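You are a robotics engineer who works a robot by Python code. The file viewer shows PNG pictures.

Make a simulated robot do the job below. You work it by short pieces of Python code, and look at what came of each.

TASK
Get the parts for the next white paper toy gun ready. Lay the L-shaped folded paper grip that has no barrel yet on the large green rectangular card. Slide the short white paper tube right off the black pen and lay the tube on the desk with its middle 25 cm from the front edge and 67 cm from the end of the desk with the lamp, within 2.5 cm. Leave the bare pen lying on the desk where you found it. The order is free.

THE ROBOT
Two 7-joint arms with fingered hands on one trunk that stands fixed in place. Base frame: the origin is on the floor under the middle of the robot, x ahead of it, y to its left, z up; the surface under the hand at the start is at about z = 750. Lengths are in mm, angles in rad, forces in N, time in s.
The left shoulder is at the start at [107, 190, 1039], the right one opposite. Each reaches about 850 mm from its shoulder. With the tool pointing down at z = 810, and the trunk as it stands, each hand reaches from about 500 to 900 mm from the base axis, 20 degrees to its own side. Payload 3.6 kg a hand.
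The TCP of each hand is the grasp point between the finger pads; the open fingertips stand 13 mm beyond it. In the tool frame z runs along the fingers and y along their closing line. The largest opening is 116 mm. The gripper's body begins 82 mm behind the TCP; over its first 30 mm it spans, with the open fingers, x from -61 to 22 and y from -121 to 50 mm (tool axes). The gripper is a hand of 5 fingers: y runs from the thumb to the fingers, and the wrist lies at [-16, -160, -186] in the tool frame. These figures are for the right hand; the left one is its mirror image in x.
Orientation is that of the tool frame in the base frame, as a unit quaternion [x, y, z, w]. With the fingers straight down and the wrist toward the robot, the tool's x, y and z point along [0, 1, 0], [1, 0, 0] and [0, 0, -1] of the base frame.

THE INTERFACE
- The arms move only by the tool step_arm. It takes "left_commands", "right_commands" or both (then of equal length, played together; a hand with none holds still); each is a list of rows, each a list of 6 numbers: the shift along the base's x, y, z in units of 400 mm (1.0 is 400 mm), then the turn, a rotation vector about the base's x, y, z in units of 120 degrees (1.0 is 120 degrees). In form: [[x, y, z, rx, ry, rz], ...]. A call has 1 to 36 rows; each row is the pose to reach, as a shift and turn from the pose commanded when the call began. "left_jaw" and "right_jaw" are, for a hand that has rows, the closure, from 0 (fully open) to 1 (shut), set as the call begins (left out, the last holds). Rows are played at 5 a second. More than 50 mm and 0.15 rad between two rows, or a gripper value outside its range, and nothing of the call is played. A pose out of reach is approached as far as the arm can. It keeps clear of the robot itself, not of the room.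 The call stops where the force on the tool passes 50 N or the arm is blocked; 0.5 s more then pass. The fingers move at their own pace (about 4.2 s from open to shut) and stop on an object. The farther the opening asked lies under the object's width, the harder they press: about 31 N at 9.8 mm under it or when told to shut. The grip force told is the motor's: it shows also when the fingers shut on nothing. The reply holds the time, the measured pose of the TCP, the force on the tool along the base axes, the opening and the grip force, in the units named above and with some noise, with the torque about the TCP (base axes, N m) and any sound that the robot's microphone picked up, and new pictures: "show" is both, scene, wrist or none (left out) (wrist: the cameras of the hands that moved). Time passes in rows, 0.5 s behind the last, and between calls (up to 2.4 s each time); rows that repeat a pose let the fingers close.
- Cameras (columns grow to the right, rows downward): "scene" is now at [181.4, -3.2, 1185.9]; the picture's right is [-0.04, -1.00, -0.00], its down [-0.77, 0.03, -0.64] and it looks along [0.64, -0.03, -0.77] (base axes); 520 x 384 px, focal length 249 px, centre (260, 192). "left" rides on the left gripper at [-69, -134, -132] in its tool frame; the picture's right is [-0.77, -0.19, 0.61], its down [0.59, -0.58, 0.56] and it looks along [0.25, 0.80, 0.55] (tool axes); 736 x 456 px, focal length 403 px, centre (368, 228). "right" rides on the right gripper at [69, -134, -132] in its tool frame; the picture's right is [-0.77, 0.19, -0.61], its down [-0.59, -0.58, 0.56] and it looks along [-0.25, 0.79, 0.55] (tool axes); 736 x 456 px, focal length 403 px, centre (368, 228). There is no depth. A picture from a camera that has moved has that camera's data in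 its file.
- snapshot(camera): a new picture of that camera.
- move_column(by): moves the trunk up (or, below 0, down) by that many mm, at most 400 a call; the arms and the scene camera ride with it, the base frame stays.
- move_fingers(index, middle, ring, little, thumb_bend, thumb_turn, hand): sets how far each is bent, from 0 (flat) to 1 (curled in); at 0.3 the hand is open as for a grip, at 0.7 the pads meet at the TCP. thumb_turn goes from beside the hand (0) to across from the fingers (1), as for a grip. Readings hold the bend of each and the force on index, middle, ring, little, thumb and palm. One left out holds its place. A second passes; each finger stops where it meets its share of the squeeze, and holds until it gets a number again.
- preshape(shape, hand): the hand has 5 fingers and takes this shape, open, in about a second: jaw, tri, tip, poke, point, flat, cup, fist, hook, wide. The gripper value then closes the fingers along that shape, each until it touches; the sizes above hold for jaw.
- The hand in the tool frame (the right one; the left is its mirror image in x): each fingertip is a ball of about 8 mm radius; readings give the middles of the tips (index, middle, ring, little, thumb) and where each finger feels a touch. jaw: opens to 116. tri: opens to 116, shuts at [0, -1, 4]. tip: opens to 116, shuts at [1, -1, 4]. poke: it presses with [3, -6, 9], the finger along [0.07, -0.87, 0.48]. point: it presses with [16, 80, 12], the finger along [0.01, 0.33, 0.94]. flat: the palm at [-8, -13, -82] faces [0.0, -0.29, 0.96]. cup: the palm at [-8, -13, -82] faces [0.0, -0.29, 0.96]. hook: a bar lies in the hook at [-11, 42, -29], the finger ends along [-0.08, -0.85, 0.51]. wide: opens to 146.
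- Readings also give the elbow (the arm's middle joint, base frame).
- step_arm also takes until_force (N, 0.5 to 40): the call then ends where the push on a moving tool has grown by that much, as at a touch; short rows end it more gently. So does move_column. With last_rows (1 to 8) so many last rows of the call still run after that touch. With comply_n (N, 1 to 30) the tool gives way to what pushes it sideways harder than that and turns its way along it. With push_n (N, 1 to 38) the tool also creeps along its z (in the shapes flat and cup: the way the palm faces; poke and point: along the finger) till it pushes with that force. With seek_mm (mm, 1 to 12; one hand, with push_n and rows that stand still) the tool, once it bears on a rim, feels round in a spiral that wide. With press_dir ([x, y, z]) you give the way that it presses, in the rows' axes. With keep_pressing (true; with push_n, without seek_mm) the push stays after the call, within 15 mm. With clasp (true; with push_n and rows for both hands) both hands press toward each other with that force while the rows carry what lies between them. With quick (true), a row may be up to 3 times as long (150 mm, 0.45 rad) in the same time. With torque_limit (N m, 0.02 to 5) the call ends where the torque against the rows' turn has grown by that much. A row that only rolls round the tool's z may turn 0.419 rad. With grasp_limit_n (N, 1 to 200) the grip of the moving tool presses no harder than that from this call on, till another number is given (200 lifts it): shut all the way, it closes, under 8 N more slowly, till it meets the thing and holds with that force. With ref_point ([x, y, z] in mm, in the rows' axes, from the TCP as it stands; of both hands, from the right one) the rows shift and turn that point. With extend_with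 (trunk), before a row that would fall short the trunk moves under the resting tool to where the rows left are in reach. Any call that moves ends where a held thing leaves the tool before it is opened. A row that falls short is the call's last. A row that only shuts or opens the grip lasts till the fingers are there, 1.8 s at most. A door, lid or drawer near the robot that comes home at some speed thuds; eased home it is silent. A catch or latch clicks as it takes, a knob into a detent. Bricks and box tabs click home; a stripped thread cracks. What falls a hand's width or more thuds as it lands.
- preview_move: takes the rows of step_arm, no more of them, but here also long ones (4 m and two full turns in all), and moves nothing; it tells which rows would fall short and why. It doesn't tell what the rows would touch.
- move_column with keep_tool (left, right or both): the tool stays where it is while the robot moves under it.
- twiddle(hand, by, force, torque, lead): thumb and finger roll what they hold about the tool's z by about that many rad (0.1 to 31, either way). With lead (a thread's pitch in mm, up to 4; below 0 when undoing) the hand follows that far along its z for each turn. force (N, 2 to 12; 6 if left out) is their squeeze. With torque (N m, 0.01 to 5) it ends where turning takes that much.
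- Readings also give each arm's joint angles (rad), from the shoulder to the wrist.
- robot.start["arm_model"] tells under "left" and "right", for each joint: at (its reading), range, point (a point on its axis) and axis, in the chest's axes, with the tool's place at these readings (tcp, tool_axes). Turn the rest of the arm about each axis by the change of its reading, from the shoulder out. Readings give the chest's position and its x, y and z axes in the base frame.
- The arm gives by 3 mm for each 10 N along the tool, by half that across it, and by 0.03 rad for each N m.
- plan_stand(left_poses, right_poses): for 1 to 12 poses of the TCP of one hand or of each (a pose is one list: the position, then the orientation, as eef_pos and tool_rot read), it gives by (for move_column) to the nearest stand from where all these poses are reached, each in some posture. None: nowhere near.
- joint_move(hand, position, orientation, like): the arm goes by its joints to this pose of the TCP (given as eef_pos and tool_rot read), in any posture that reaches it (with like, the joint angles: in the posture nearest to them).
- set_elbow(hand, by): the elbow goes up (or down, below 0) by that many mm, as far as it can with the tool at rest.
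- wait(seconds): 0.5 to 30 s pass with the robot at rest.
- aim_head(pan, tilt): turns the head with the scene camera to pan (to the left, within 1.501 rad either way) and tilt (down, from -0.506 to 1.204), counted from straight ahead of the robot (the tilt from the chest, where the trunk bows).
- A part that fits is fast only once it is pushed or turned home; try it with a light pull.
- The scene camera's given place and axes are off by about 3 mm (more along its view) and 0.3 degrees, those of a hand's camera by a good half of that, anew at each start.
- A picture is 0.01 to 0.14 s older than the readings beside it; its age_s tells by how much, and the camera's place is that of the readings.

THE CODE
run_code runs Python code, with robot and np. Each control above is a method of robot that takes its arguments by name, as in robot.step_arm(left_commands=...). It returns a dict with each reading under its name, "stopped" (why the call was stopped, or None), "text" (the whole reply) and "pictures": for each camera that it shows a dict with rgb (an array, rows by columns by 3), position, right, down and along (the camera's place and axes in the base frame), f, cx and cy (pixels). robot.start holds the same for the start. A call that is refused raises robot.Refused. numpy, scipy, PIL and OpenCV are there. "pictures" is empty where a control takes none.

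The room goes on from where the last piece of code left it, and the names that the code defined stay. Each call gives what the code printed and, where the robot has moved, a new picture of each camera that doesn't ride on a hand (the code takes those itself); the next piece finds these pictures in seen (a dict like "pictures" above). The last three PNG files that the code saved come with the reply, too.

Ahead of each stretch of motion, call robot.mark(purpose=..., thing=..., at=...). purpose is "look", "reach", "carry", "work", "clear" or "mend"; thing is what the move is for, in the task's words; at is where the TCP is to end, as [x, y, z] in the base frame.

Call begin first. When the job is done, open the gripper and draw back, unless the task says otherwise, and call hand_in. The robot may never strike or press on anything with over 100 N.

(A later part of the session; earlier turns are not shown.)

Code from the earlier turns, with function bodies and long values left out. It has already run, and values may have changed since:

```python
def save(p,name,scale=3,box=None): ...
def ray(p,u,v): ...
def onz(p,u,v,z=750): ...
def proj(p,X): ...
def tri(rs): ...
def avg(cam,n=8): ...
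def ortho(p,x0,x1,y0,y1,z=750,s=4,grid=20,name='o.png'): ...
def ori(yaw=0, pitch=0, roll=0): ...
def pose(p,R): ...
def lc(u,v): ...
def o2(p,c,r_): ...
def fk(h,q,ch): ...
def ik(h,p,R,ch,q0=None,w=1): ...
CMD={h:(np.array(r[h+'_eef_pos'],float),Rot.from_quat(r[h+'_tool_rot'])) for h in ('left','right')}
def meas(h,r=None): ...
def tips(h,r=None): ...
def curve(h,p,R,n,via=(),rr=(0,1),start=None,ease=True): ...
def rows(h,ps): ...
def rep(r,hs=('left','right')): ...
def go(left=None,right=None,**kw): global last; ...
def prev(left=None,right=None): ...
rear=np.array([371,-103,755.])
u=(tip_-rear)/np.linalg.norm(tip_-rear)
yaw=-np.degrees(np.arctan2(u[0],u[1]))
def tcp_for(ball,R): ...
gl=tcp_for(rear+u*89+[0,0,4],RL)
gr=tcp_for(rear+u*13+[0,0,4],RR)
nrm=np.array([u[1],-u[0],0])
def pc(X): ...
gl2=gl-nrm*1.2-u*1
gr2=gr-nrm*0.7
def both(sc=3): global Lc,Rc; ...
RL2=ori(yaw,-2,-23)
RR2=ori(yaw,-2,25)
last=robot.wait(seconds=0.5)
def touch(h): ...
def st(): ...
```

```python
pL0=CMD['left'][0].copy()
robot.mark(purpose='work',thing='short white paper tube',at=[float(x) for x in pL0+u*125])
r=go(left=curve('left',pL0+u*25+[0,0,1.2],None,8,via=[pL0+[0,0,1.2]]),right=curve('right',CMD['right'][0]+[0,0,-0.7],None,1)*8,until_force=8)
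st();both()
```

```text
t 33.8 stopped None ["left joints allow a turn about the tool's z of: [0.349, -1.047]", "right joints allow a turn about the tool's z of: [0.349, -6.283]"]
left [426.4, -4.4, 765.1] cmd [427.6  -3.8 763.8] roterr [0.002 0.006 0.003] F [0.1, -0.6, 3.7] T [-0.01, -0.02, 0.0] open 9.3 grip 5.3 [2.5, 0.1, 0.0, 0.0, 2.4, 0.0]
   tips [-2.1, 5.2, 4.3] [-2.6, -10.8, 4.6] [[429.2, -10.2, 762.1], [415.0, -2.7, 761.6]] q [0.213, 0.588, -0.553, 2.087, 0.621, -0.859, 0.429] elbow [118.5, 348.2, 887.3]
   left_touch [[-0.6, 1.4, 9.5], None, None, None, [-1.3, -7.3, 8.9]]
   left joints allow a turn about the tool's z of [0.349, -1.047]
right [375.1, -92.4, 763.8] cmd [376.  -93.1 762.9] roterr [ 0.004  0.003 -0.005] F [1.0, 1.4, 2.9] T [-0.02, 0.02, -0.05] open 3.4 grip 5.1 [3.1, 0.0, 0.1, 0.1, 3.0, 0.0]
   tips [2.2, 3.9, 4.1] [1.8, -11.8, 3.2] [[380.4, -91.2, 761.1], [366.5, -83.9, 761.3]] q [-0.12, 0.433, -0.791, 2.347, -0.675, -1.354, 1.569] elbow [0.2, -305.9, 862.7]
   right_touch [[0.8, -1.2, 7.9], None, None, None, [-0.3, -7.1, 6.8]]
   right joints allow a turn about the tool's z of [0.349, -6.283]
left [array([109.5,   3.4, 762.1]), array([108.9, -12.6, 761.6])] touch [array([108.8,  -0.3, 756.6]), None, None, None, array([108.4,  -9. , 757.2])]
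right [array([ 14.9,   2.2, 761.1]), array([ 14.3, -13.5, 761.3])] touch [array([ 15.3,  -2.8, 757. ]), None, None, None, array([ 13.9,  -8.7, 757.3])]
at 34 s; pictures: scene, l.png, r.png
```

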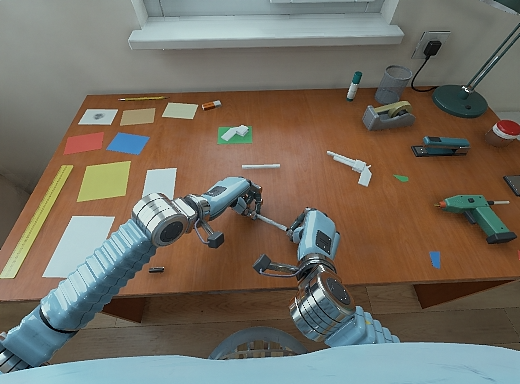

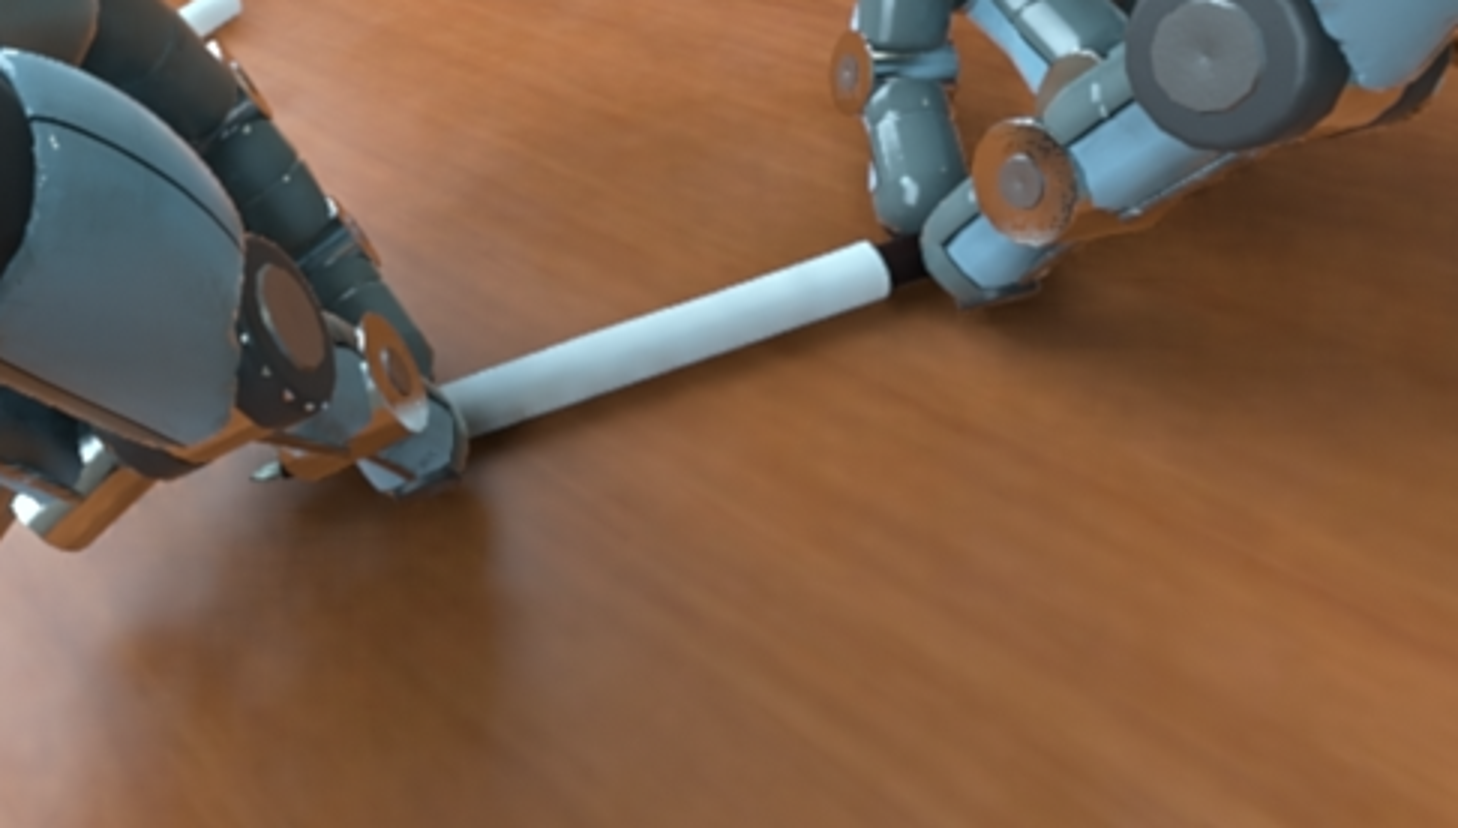

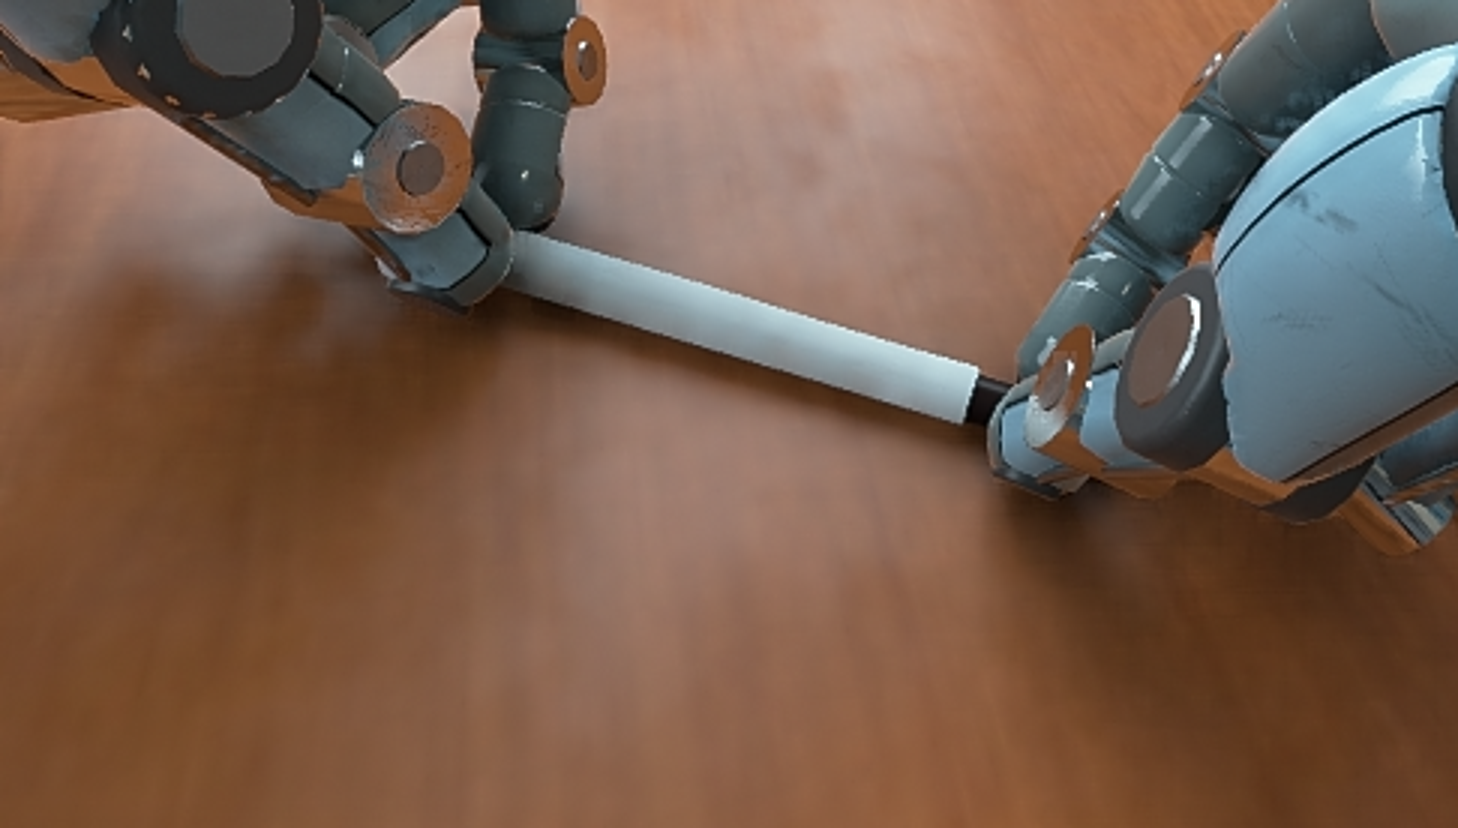

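```python
RL3=ori(yaw,-9,-23)
g=tcp_for(rear+u*77-nrm*3.5+[0,0,4],RL3);print(g)
robot.mark(purpose='mend',thing='short white paper tube',at=[float(g[0]),float(g[1]),761.])
p0=CMD['left'][0]
path=[(p0+[0,0,1.5],RL2)]+curve('left',[g[0],g[1],759.5],RL3,11,via=[p0+[0,0,4],[g[0],g[1],768],[g[0],g[1],767]],rr=(0,0.75),start=(p0+[0,0,1.5],RL2))
t=prev(left=path)
if 'every row' in t:
    r=go(left=path,left_jaw=0.85,until_force=6)
    st();both()
```

```text
[407.138 -33.123 762.637]
every row is in reach
left fingertips at the last pose, as now bent (base frame): [[409.0, -38.0, 758.0], [399.0, 4.0, 799.0], [402.0, 26.0, 803.0], [408.0, 38.0, 805.0], [395.0, -30.0, 756.0]]
t 36.8 stopped stopped in row 11 (left hand): the force on the tool changed by as much as was asked; the commanded pose now lies on the row's line, as far along as the tool got ["left joints allow a turn about the tool's z of: [0.349, -0.524]", "stopped in row 11 (left hand): the force on the tool changed by as much as was asked; the commanded pose now lies on the row's line, as far along as the tool got"]
left [408.1, -31.8, 766.1] cmd [408.1 -31.8 766.1] roterr [0. 0. 0.] F [1.0, 0.3, 2.5] T [0.02, 0.07, -0.01] open 16.2 grip 0.0 [0.1, 0.0, 0.0, 0.0, 2.7, 0.0]
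   tips [-1.2, 16.9, 5.3] [-0.5, -17.3, 3.9] [[421.5, -43.3, 764.3], [392.7, -25.2, 760.2]] q [0.112, 0.518, -0.592, 2.121, 0.48, -0.735, 0.398] elbow [82.8, 329.3, 872.6]
   left_touch [None, None, None, None, [7.2, -20.7, 13.0]]
   left joints allow a turn about the tool's z of [0.349, -0.524]
left [array([ 77. ,  13.5, 764.3]), array([ 78.2, -20.5, 760.2])] touch [None, None, None, None, array([ 81.7, -22.2, 748.4])]
right [array([ 13.9,   1.8, 761.7]), array([ 13.3, -14. , 761.2])] touch [array([ 13.6,  -3.2, 756.7]), None, None, None, array([ 14. ,  -8.7, 756.9])]
at 37 s; pictures: scene, l.png, r.png
```

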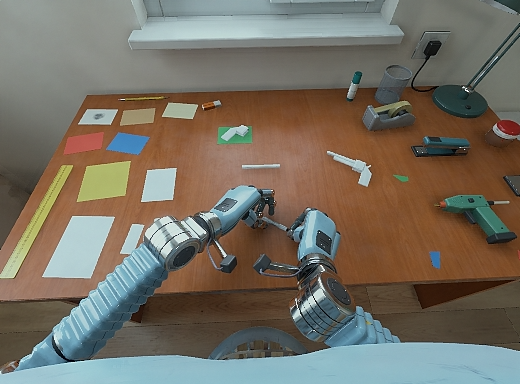

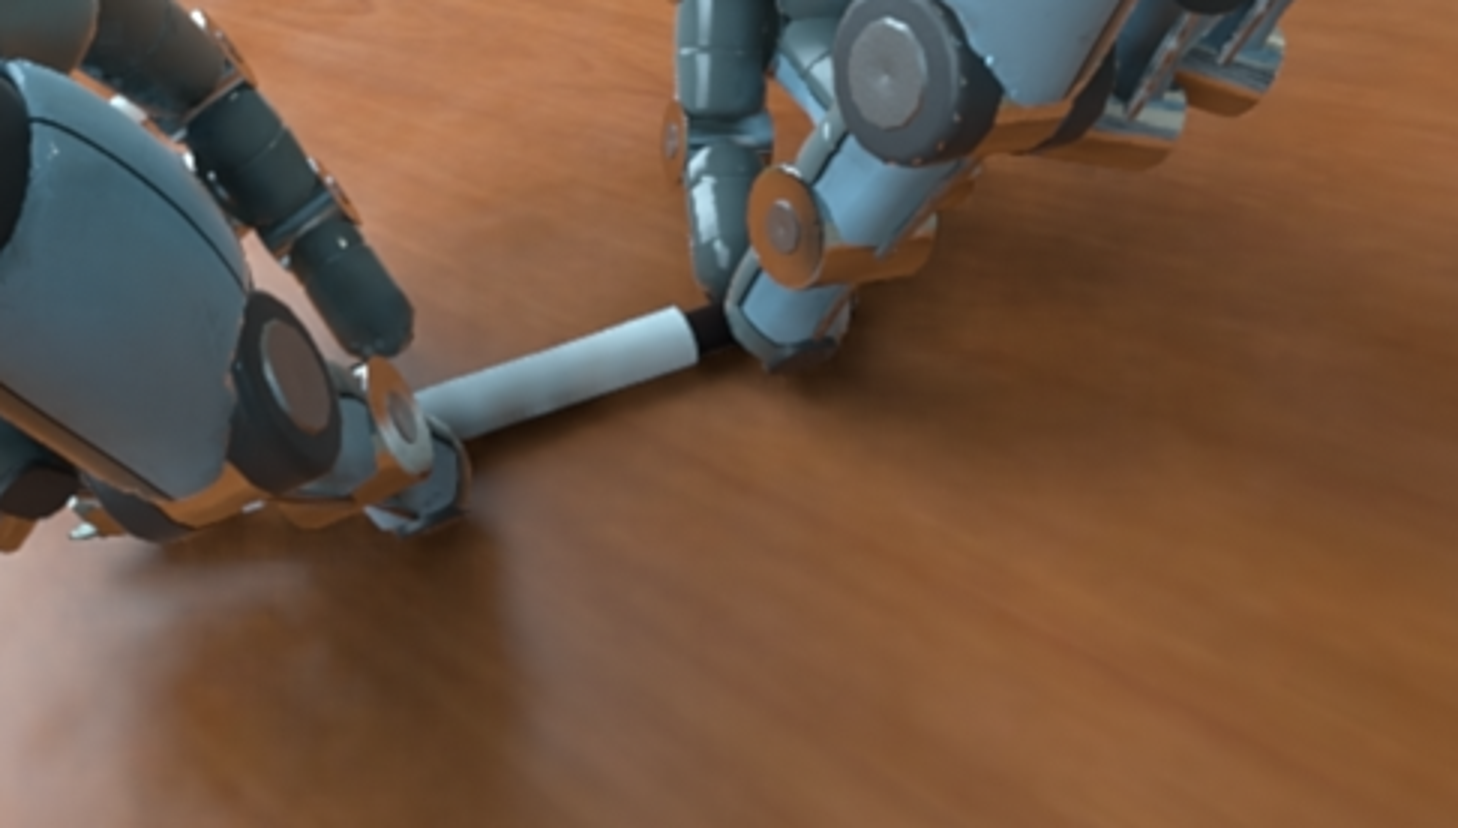

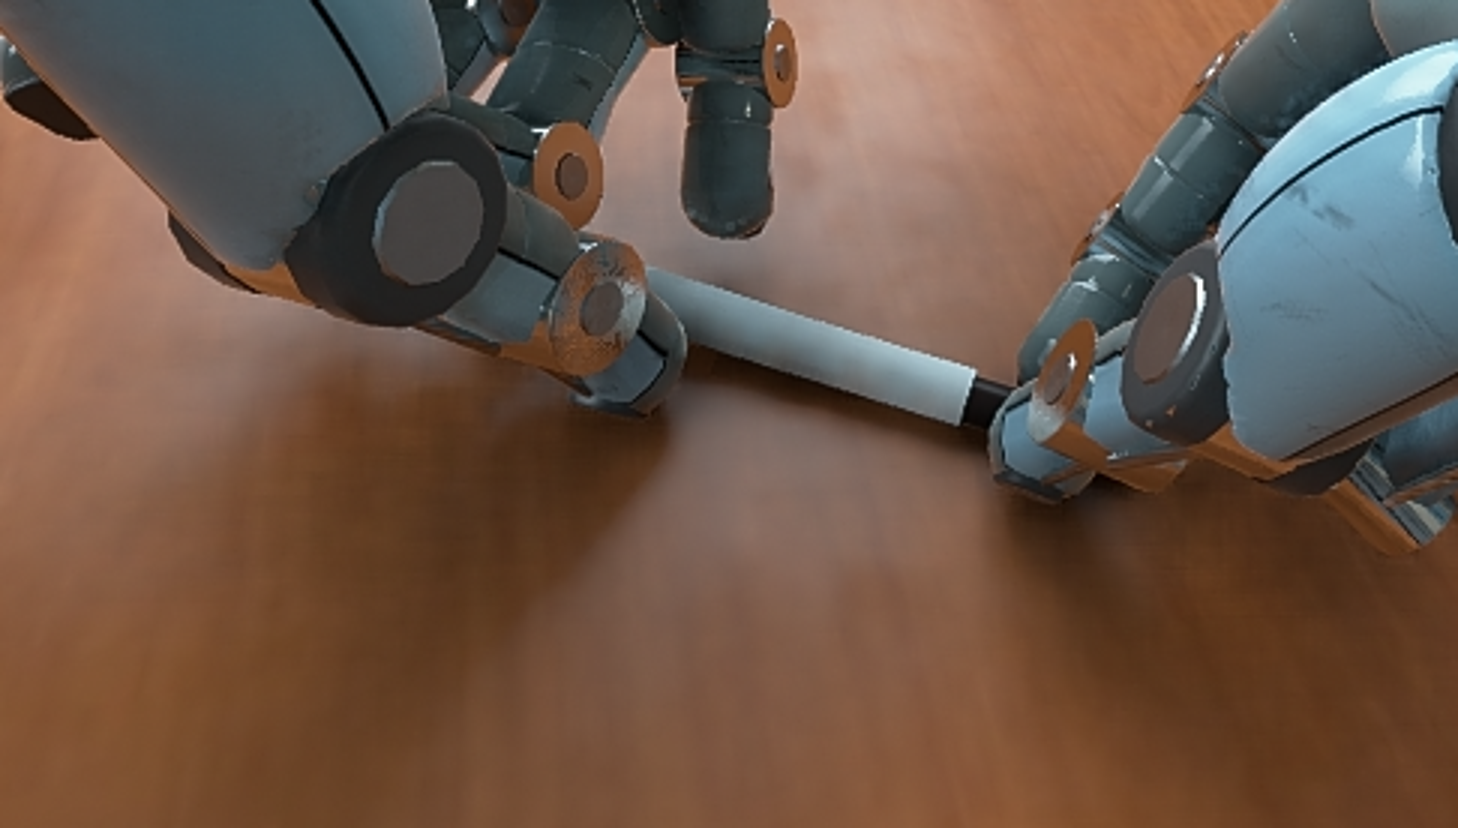

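```python
for uv in [(975,369),(960,427),(690,279),(690,343)]: print(pc(onz(Rc,uv[0]/3,180+uv[1]/3,755)))
for uv in [(676,307),(695,362),(450,380),(470,438)]: print(pc(onz(Lc,250+uv[0]/3,180+uv[1]/3,755)))
RL4=ori(yaw,-0.5,-17)
g=tcp_for(rear+u*90-nrm*3.7+[0,0,4],RL4);print(g)
p0=CMD['left'][0]
path=curve('left',[g[0],g[1],761],RL4,10,via=[p0+[0,0,3]+u*3,[g[0],g[1],768],[g[0],g[1],766]],rr=(0.05,0.7))
print([round(np.linalg.norm(a+Ra.apply([-72,-140,-138])-CMD['right'][0]-CMD['right'][1].apply([72,-140,-138]))) for a,Ra in path])
r=go(left=path,left_jaw=0.88,until_force=6)
st();both()
```

```text
[ 29.4   1.2 755. ]
[ 28.4 -11.6 755. ]
[ 80.4   1.8 755. ]
[ 74.1 -11.4 755. ]
[ 26.9   4.2 755. ]
[ 29.3 -10.  755. ]
[ 67.9   5.1 755. ]
[ 67.8  -9.9 755. ]
[413.798 -22.414 762.825]
[56, 55, 52, 50, 48, 45, 45, 45, 45, 45]
t 39.5 stopped stopped in row 10 (left hand): the force on the tool changed by as much as was asked; the commanded pose now lies on the row's line, as far along as the tool got ["left joints allow a turn about the tool's z of: [0.524, -0.698]", "stopped in row 10 (left hand): the force on the tool changed by as much as was asked; the commanded pose now lies on the row's line, as far along as the tool got"]
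left [413.2, -23.7, 764.7] cmd [413.2 -23.7 764.7] roterr [0. 0. 0.] F [-0.5, -0.5, 0.3] T [0.0, 0.01, -0.01] open 14.2 grip 0.0 [0.0, 0.0, 0.0, 0.0, 0.4, 0.0]
   tips [-1.3, 15.3, 5.2] [-0.3, -16.0, 2.3] [[425.0, -33.9, 760.2], [398.9, -16.4, 762.5]] q [0.202, 0.49, -0.597, 2.149, 0.415, -1.007, 0.452] elbow [111.6, 319.0, 869.7]
   left joints allow a turn about the tool's z of [0.524, -0.698]
left [array([ 86.9,  11.7, 760.2]), array([ 88.9, -19.6, 762.5])] touch []
right [array([ 14.1,   1.8, 761.9]), array([ 13. , -13.9, 762.1])] touch [array([ 14.3,  -3. , 756.2]), None, None, None, array([ 14.1,  -8.3, 756.6])]
at 40 s; pictures: scene, l.png, r.png
```

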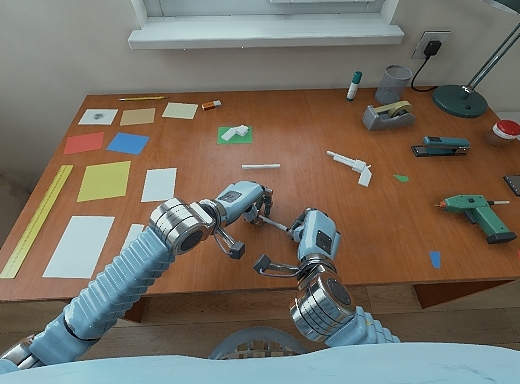

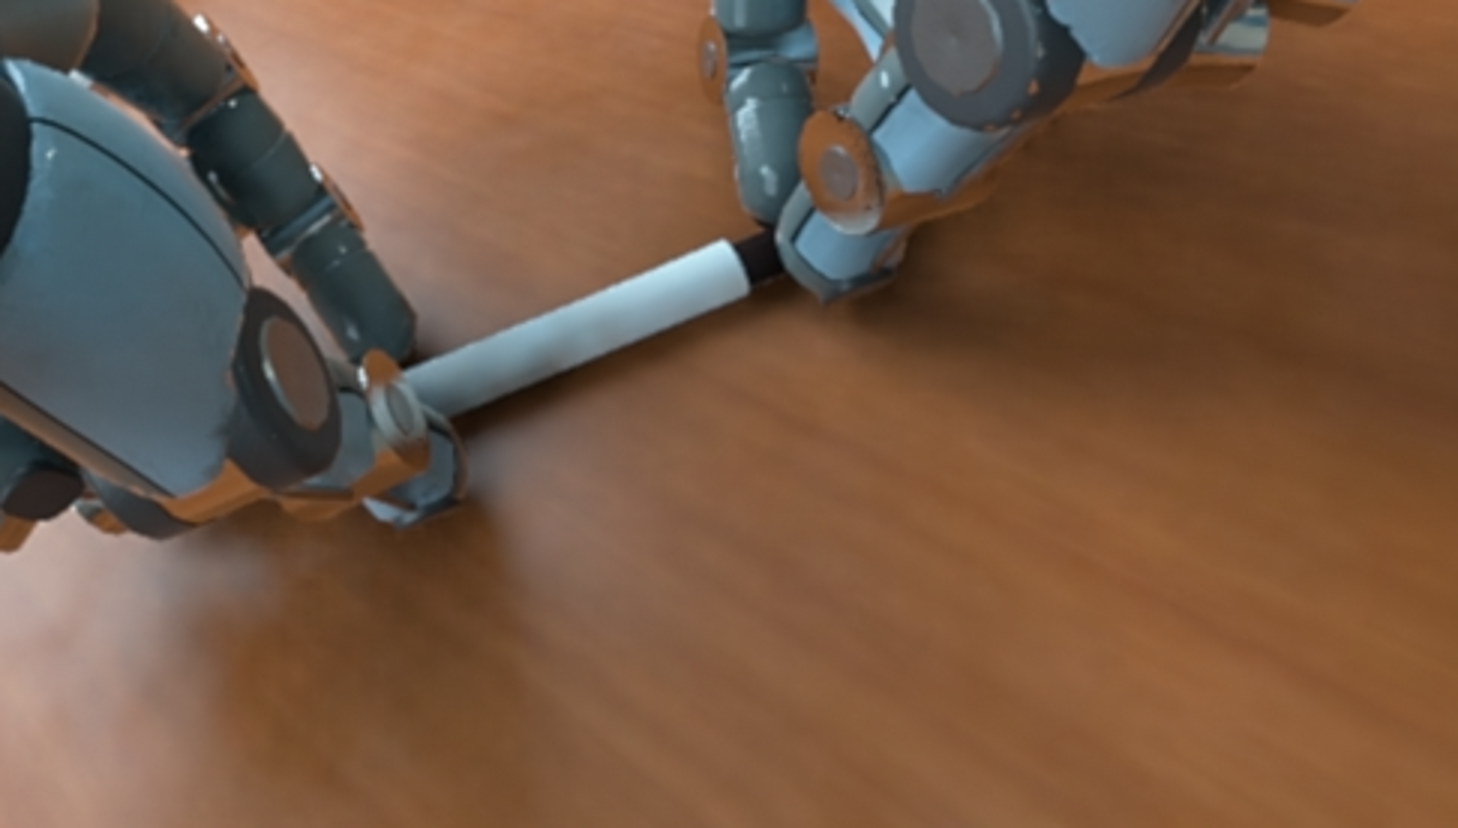

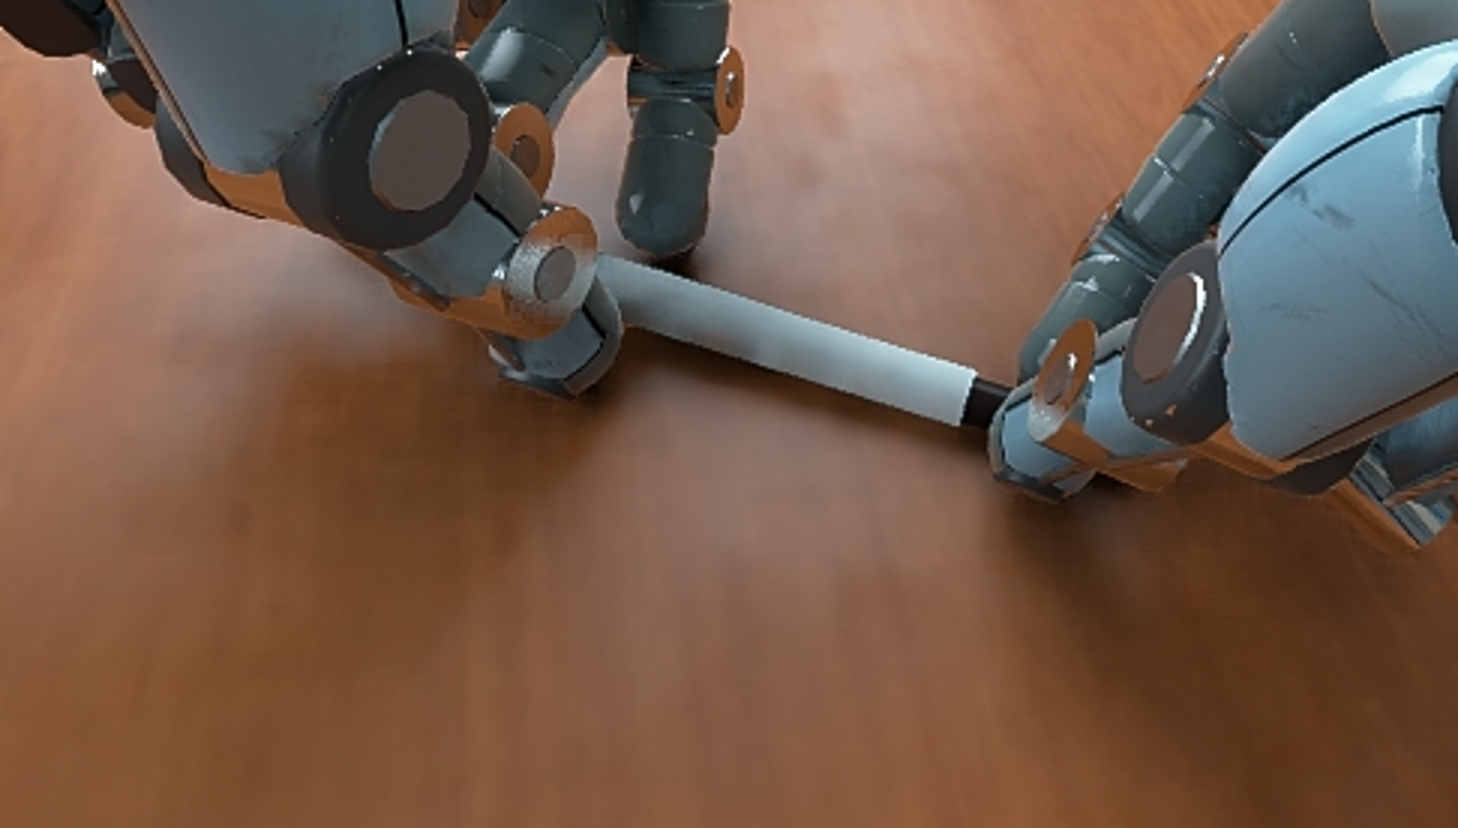

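```python
p0=CMD['left'][0]
path=curve('left',[p0[0],p0[1],762],RL4,2)
r=go(left=path+[path[-1]]*2)
st();both(4)
```

```text
t 40.8 stopped None ["left joints allow a turn about the tool's z of: [0.524, -0.698]"]
left [413.1, -23.8, 764.6] cmd [413.2 -23.7 762. ] roterr [-0.002 -0.004 -0.   ] F [-0.8, 0.3, 4.0] T [0.04, 0.07, 0.04] open 14.2 grip 0.0 [0.1, 0.0, 0.0, 0.0, 4.4, 0.0]
   tips [-1.3, 15.3, 5.2] [-0.3, -16.0, 2.3] [[425.0, -33.9, 760.2], [398.8, -16.6, 762.3]] q [0.197, 0.487, -0.599, 2.149, 0.407, -1.0, 0.454] elbow [110.0, 324.3, 867.9]
   left_mean force [-0.76, 0.74, 4.99]
   left_touch [None, None, None, None, [6.2, -18.6, 12.2]]
   left joints allow a turn about the tool's z of [0.524, -0.698]
left [array([ 86.9,  11.7, 760.2]), array([ 88.7, -19.6, 762.3])] touch [None, None, None, None, array([ 92. , -22.1, 750.9])]
right [array([ 13.8,   1.1, 761.2]), array([ 13.1, -13.3, 763.2])] touch [array([ 13.5,  -2.8, 756.8]), None, None, None, array([ 14.4,  -8.4, 757.4])]
at 41 s; pictures: scene, l.png, r.png
```

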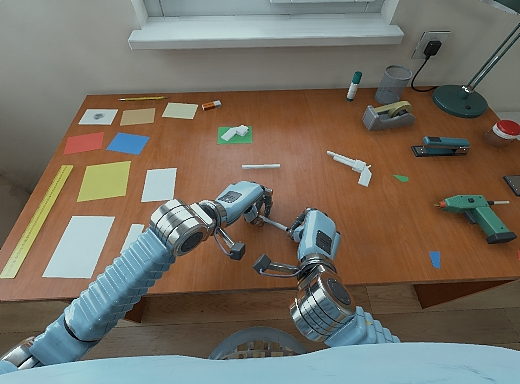

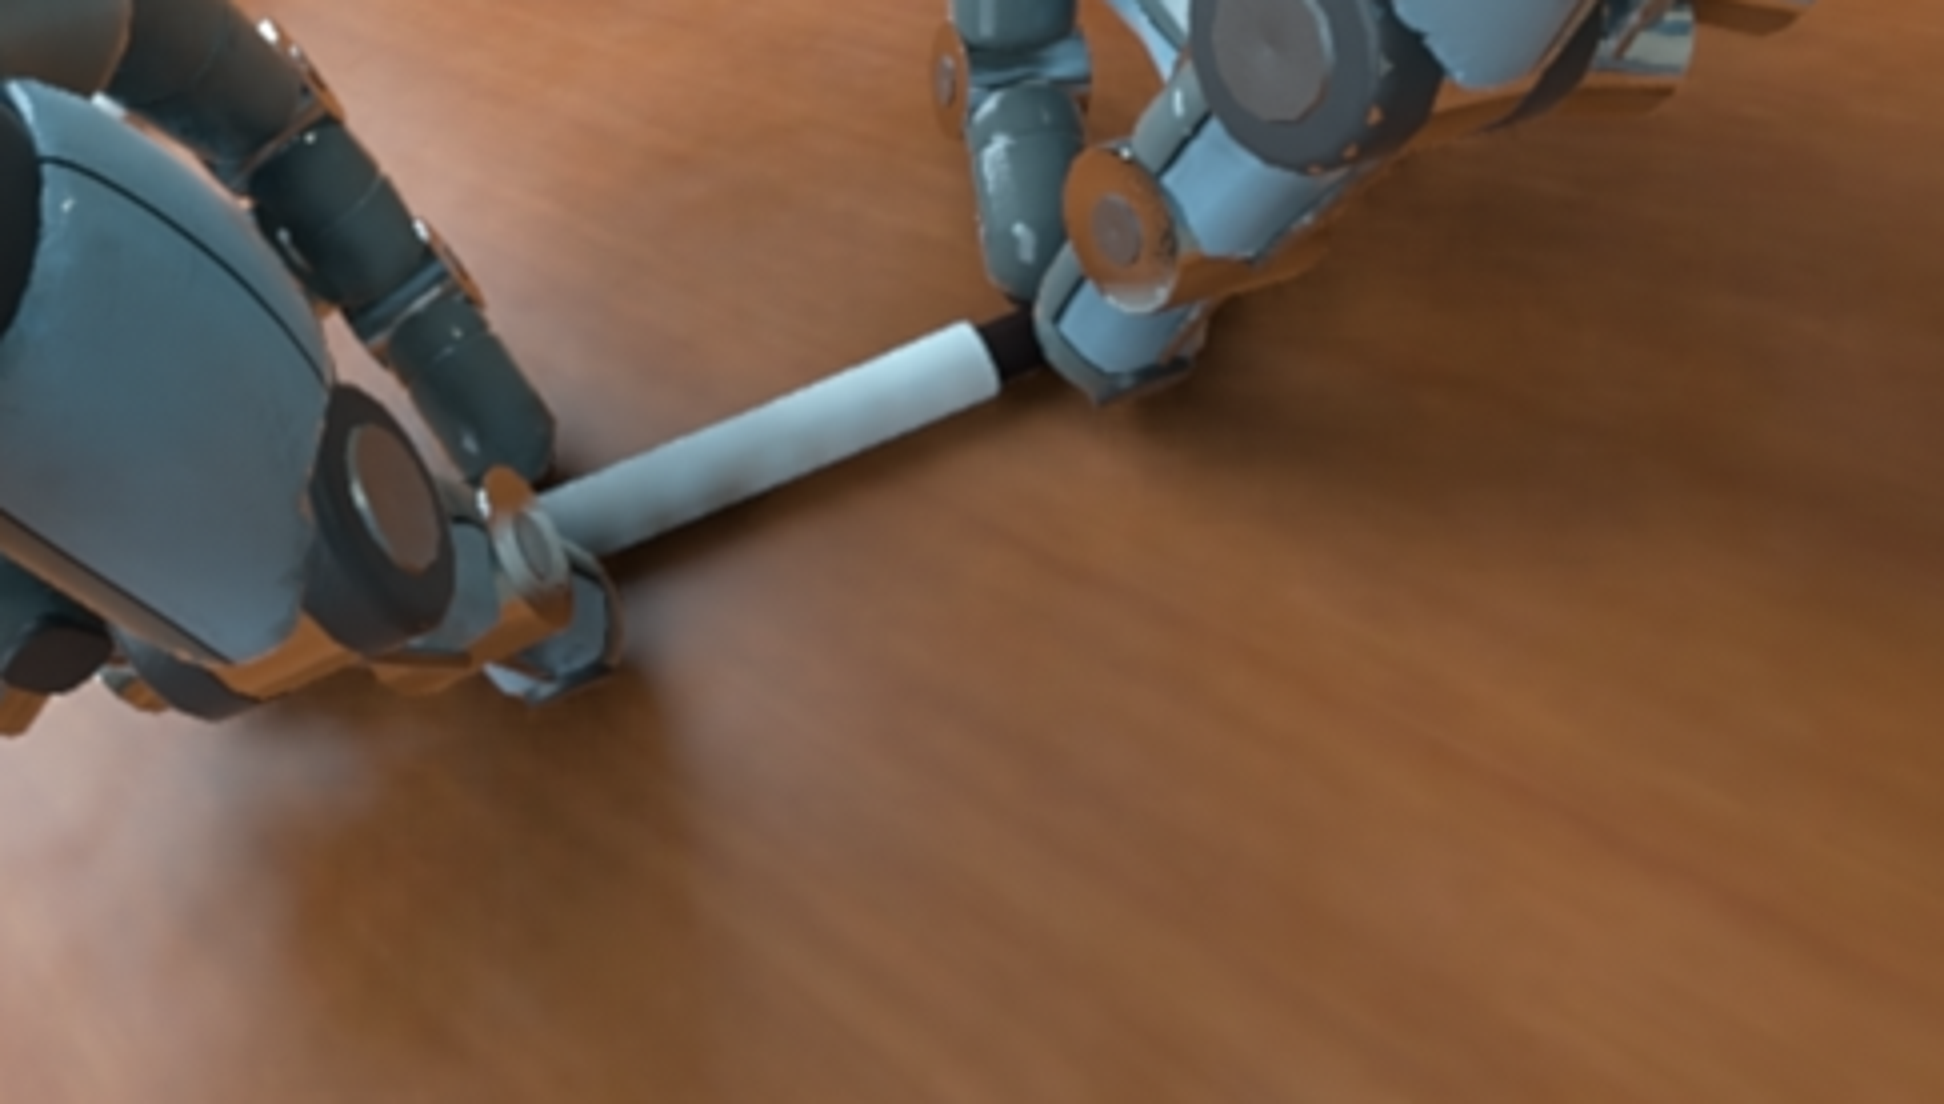

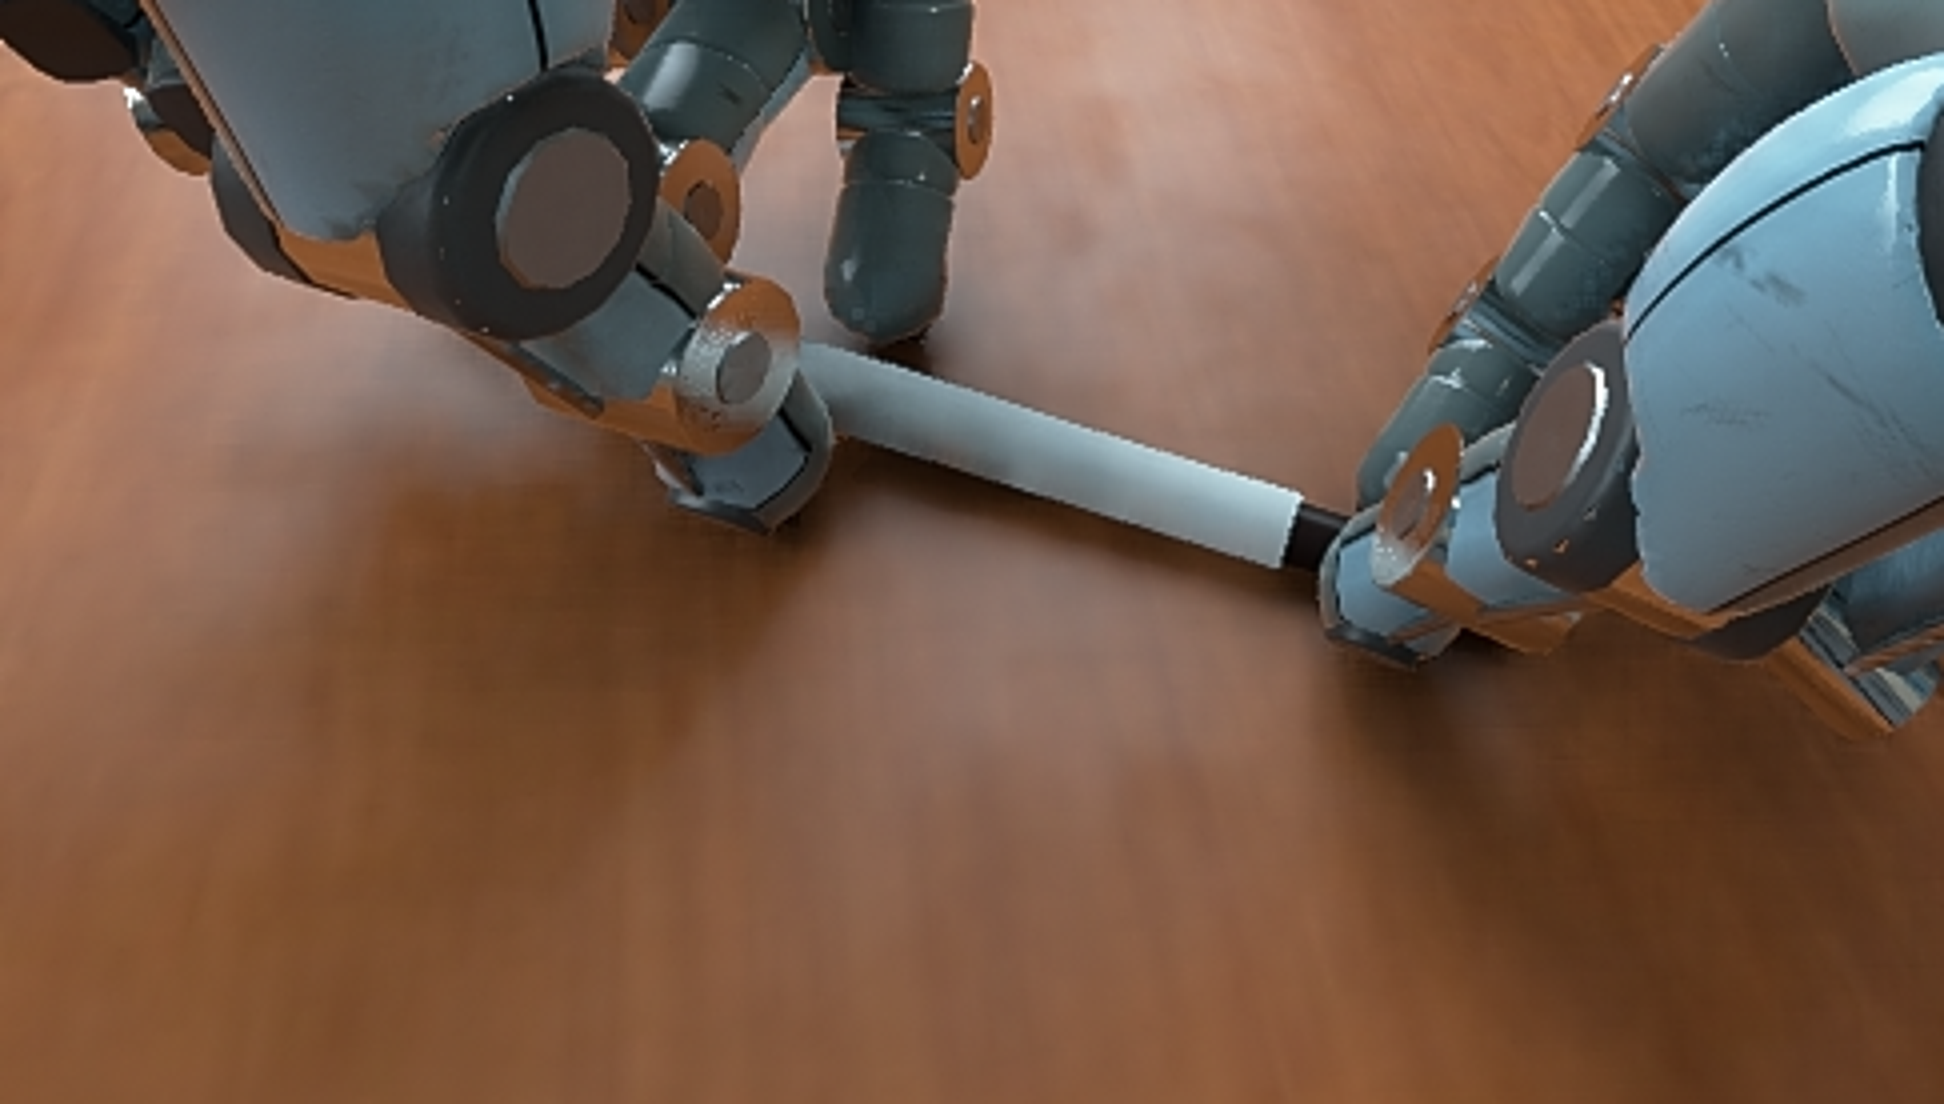

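```python
RL5=ori(yaw,3,-15)
idx=rear+u*128-nrm*2.0;idx[2]=771
g=idx-RL5.apply([0,22,5]);print(g)
robot.mark(purpose='mend',thing='black pen',at=[float(g[0]),float(g[1]),float(g[2]-8)])
p0=CMD['left'][0]
pl=curve('left',g,RL5,11,via=[p0+[0,0,20],p0+[0,0,18]+u*25],rr=(0.2,1))
pr=curve('right',CMD['right'][0]+[0,0,6.5]-nrm*1.5,ori(yaw,0,25),11)
t=prev(left=pl,right=pr)
if 'every row' in t:
    r=go(left=pl,right=pr,left_jaw=0.76,right_jaw=0.8)
    st();both(3)
```

```text
[415.791  20.585 776.974]
every row is in reach
left fingertips at the last pose, as now bent (base frame): [[426.0, 12.0, 771.0], [408.0, 48.0, 816.0], [413.0, 66.0, 821.0], [418.0, 78.0, 826.0], [401.0, 29.0, 774.0]]
right fingertips at the last pose, as now bent (base frame): [[379.0, -90.0, 767.0], [342.0, -106.0, 808.0], [327.0, -122.0, 817.0], [318.0, -133.0, 818.0], [366.0, -84.0, 769.0]]
t 43.3 stopped None ["left joints allow a turn about the tool's z of: [3.142, -1.047]", "right joints allow a turn about the tool's z of: [0.349, -6.283]"]
left [415.2, 22.0, 775.7] cmd [415.8  20.6 777. ] roterr [-0.002 -0.001  0.003] F [-0.6, -0.5, 0.4] T [-0.03, 0.02, -0.01] open 29.3 grip 0.0 [0.0, 0.0, 0.1, 0.1, 0.1, 0.0]
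   tips [-0.4, 21.1, 5.2] [-1.0, -23.4, 3.8] [[432.3, 10.0, 769.7], [393.9, 32.1, 773.5]] q [0.216, 0.597, -0.525, 2.208, 0.525, -1.087, 0.45] elbow [117.8, 354.4, 888.8]
   left joints allow a turn about the tool's z of [3.142, -1.047]
right [374.5, -91.8, 771.4] cmd [374.7 -92.3 769.4] roterr [ 0.005  0.003 -0.007] F [0.6, 0.1, 0.7] T [0.03, 0.01, 0.01] open 23.4 grip 0.1 [0.0, 0.0, 0.0, 0.1, 0.1, 0.0]
   tips [-0.2, 20.2, 5.0] [0.2, -19.0, 4.6] [[392.8, -100.4, 766.7], [359.2, -80.2, 767.4]] q [-0.113, 0.426, -0.77, 2.386, -0.621, -1.393, 1.531] elbow [2.7, -302.5, 864.6]
   right joints allow a turn about the tool's z of [0.349, -6.283]
left [array([128.5,  -4.1, 769.7]), array([128.2, -48.5, 773.5])] touch []
right [array([ 13.2,  17.6, 766.7]), array([ 13.7, -21.6, 767.4])] touch []
at 43 s; pictures: scene, l.png, r.png
```

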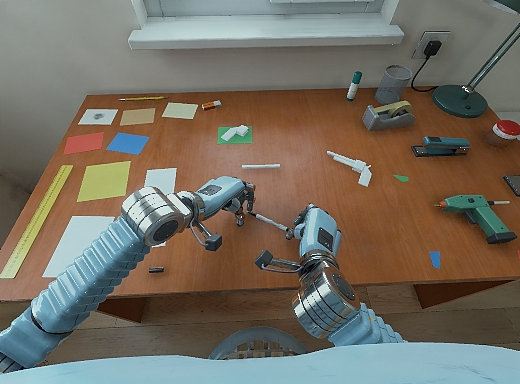

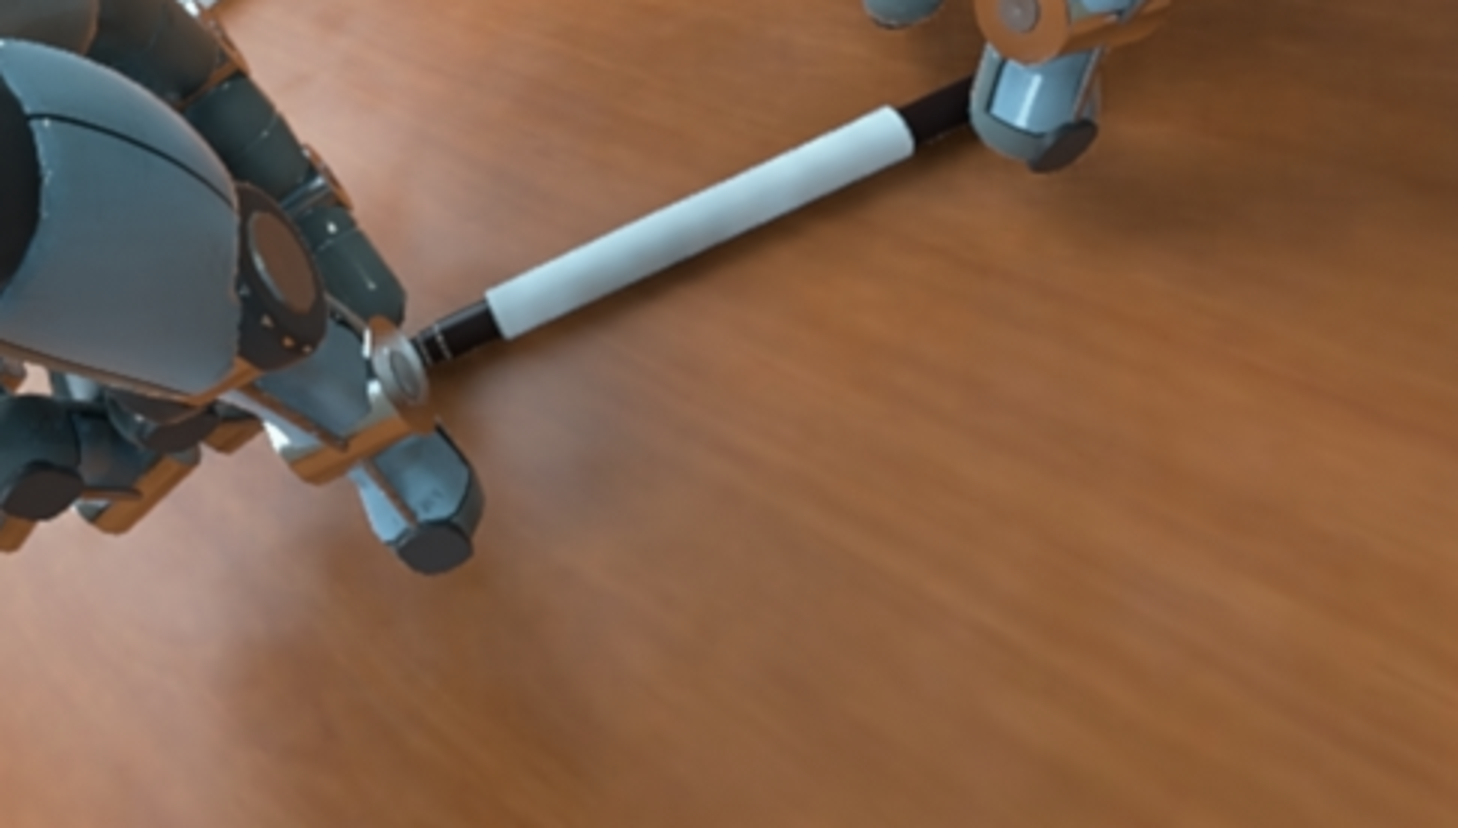

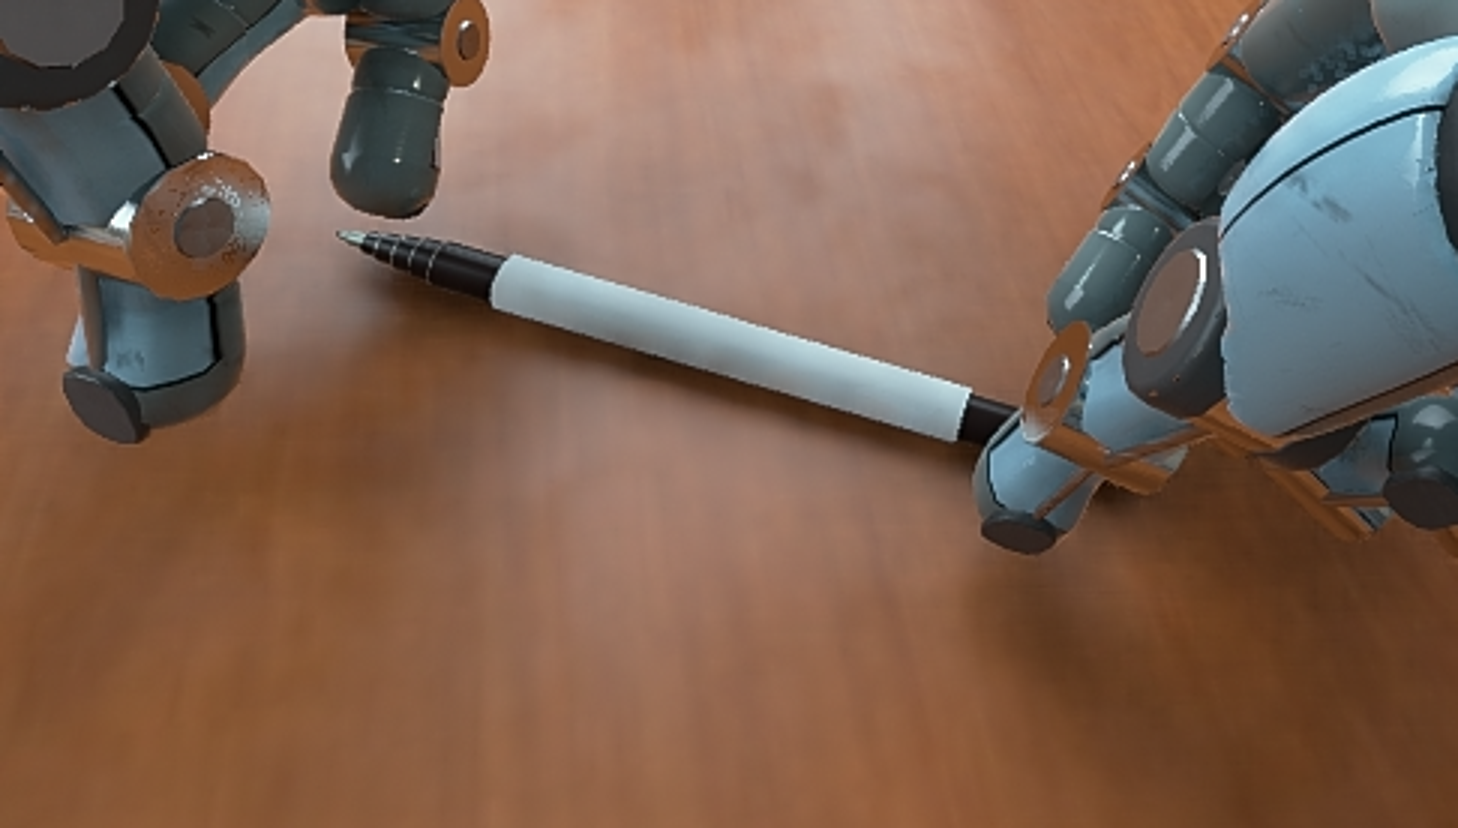

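```python
def rR(a,b,z=754.7,sc=3): return pc(onz(Rc,a/sc,180+b/sc,z))
def rL(a,b,z=754.7,sc=3): return pc(onz(Lc,250+a/sc,180+b/sc,z))
def rT(l,r_,sc=3): 
    X,e=tri([ray(Lc,250+l[0]/sc,180+l[1]/sc),ray(Rc,r_[0]/sc,180+r_[1]/sc)]);return pc(X),round(e[0],1)
print('R tip',rR(335,233),'front',rR(512,255),rR(490,305),'rear',rR(971,388),rR(956,442))
print('L front',rL(485,292),rL(506,340),'rear',rL(890,105),rL(913,153))
print(rT((495,316),(501,280)),rT((902,129),(964,415)))
print(proj(Rc,tips('left')[0])*3-[0,540],proj(Lc,tips('left')[0])*3-[750,540])
print('index end',rR(392,216,760.5),rL(398,320,760.5))
Lflat,Rflat=Lc,Rc
```

```text
R tip [141.3  -7.  754.7] front [113.7  -0.5 754.7] [110.7 -12.  754.7] rear [ 30.5   0.8 754.7] [ 29.8 -11.1 754.7]
L front [109.2   1.5 754.7] [108.9 -11.  754.7] rear [ 27.4   2.5 754.7] [ 30.2  -9.8 754.7]
(array([108.6, -11. , 761.3]), 0.5) (array([ 29.9,  -6.9, 757.6]), 0.5)
[406.563 178.399] [369.376 308.763]
index end [131.9  -4.8 760.5] [125.7  -1.1 760.5]
at 43 s; pictures: none, as the robot has not moved
```

```python
p0=CMD['left'][0];g=p0-nrm*1.2-u*1.5
path=curve('left',g+[0,0,-8.5],None,9,via=[g+[0,0,-3]],ease=False)
r=go(left=path,until_force=2)
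st();both(3)
```

```text
t 45.8 stopped stopped in row 9 (left hand): the force on the tool changed by as much as was asked; the commanded pose now lies on the row's line, as far along as the tool got ["left joints allow a turn about the tool's z of: [3.142, -1.047]", "stopped in row 9 (left hand): the force on the tool changed by as much as was asked; the commanded pose now lies on the row's line, as far along as the tool got"]
left [414.6, 21.5, 768.6] cmd [414.6  21.5 768.6] roterr [0. 0. 0.] F [-0.6, -0.4, 2.2] T [0.0, -0.02, 0.01] open 27.8 grip 0.1 [1.0, 0.1, 0.0, 0.0, 0.0, 0.0]
   tips [-0.9, 21.1, 3.8] [-1.0, -23.4, 3.8] [[431.8, 9.4, 764.1], [393.2, 31.6, 766.3]] q [0.206, 0.593, -0.532, 2.197, 0.517, -1.07, 0.443] elbow [116.1, 349.9, 885.3]
   left_touch [[-3.4, 19.4, 14.0], None, None, None, None]
   left joints allow a turn about the tool's z of [3.142, -1.047]
left [array([127.7,  -4.3, 764.1]), array([127.4, -48.7, 766.3])] touch [array([122.7,  -6.4, 755. ]), None, None, None, None]
right [array([ 13.2,  17.6, 766.6]), array([ 13.7, -21.6, 767.3])] touch []
at 46 s; pictures: scene, l.png, r.png
```

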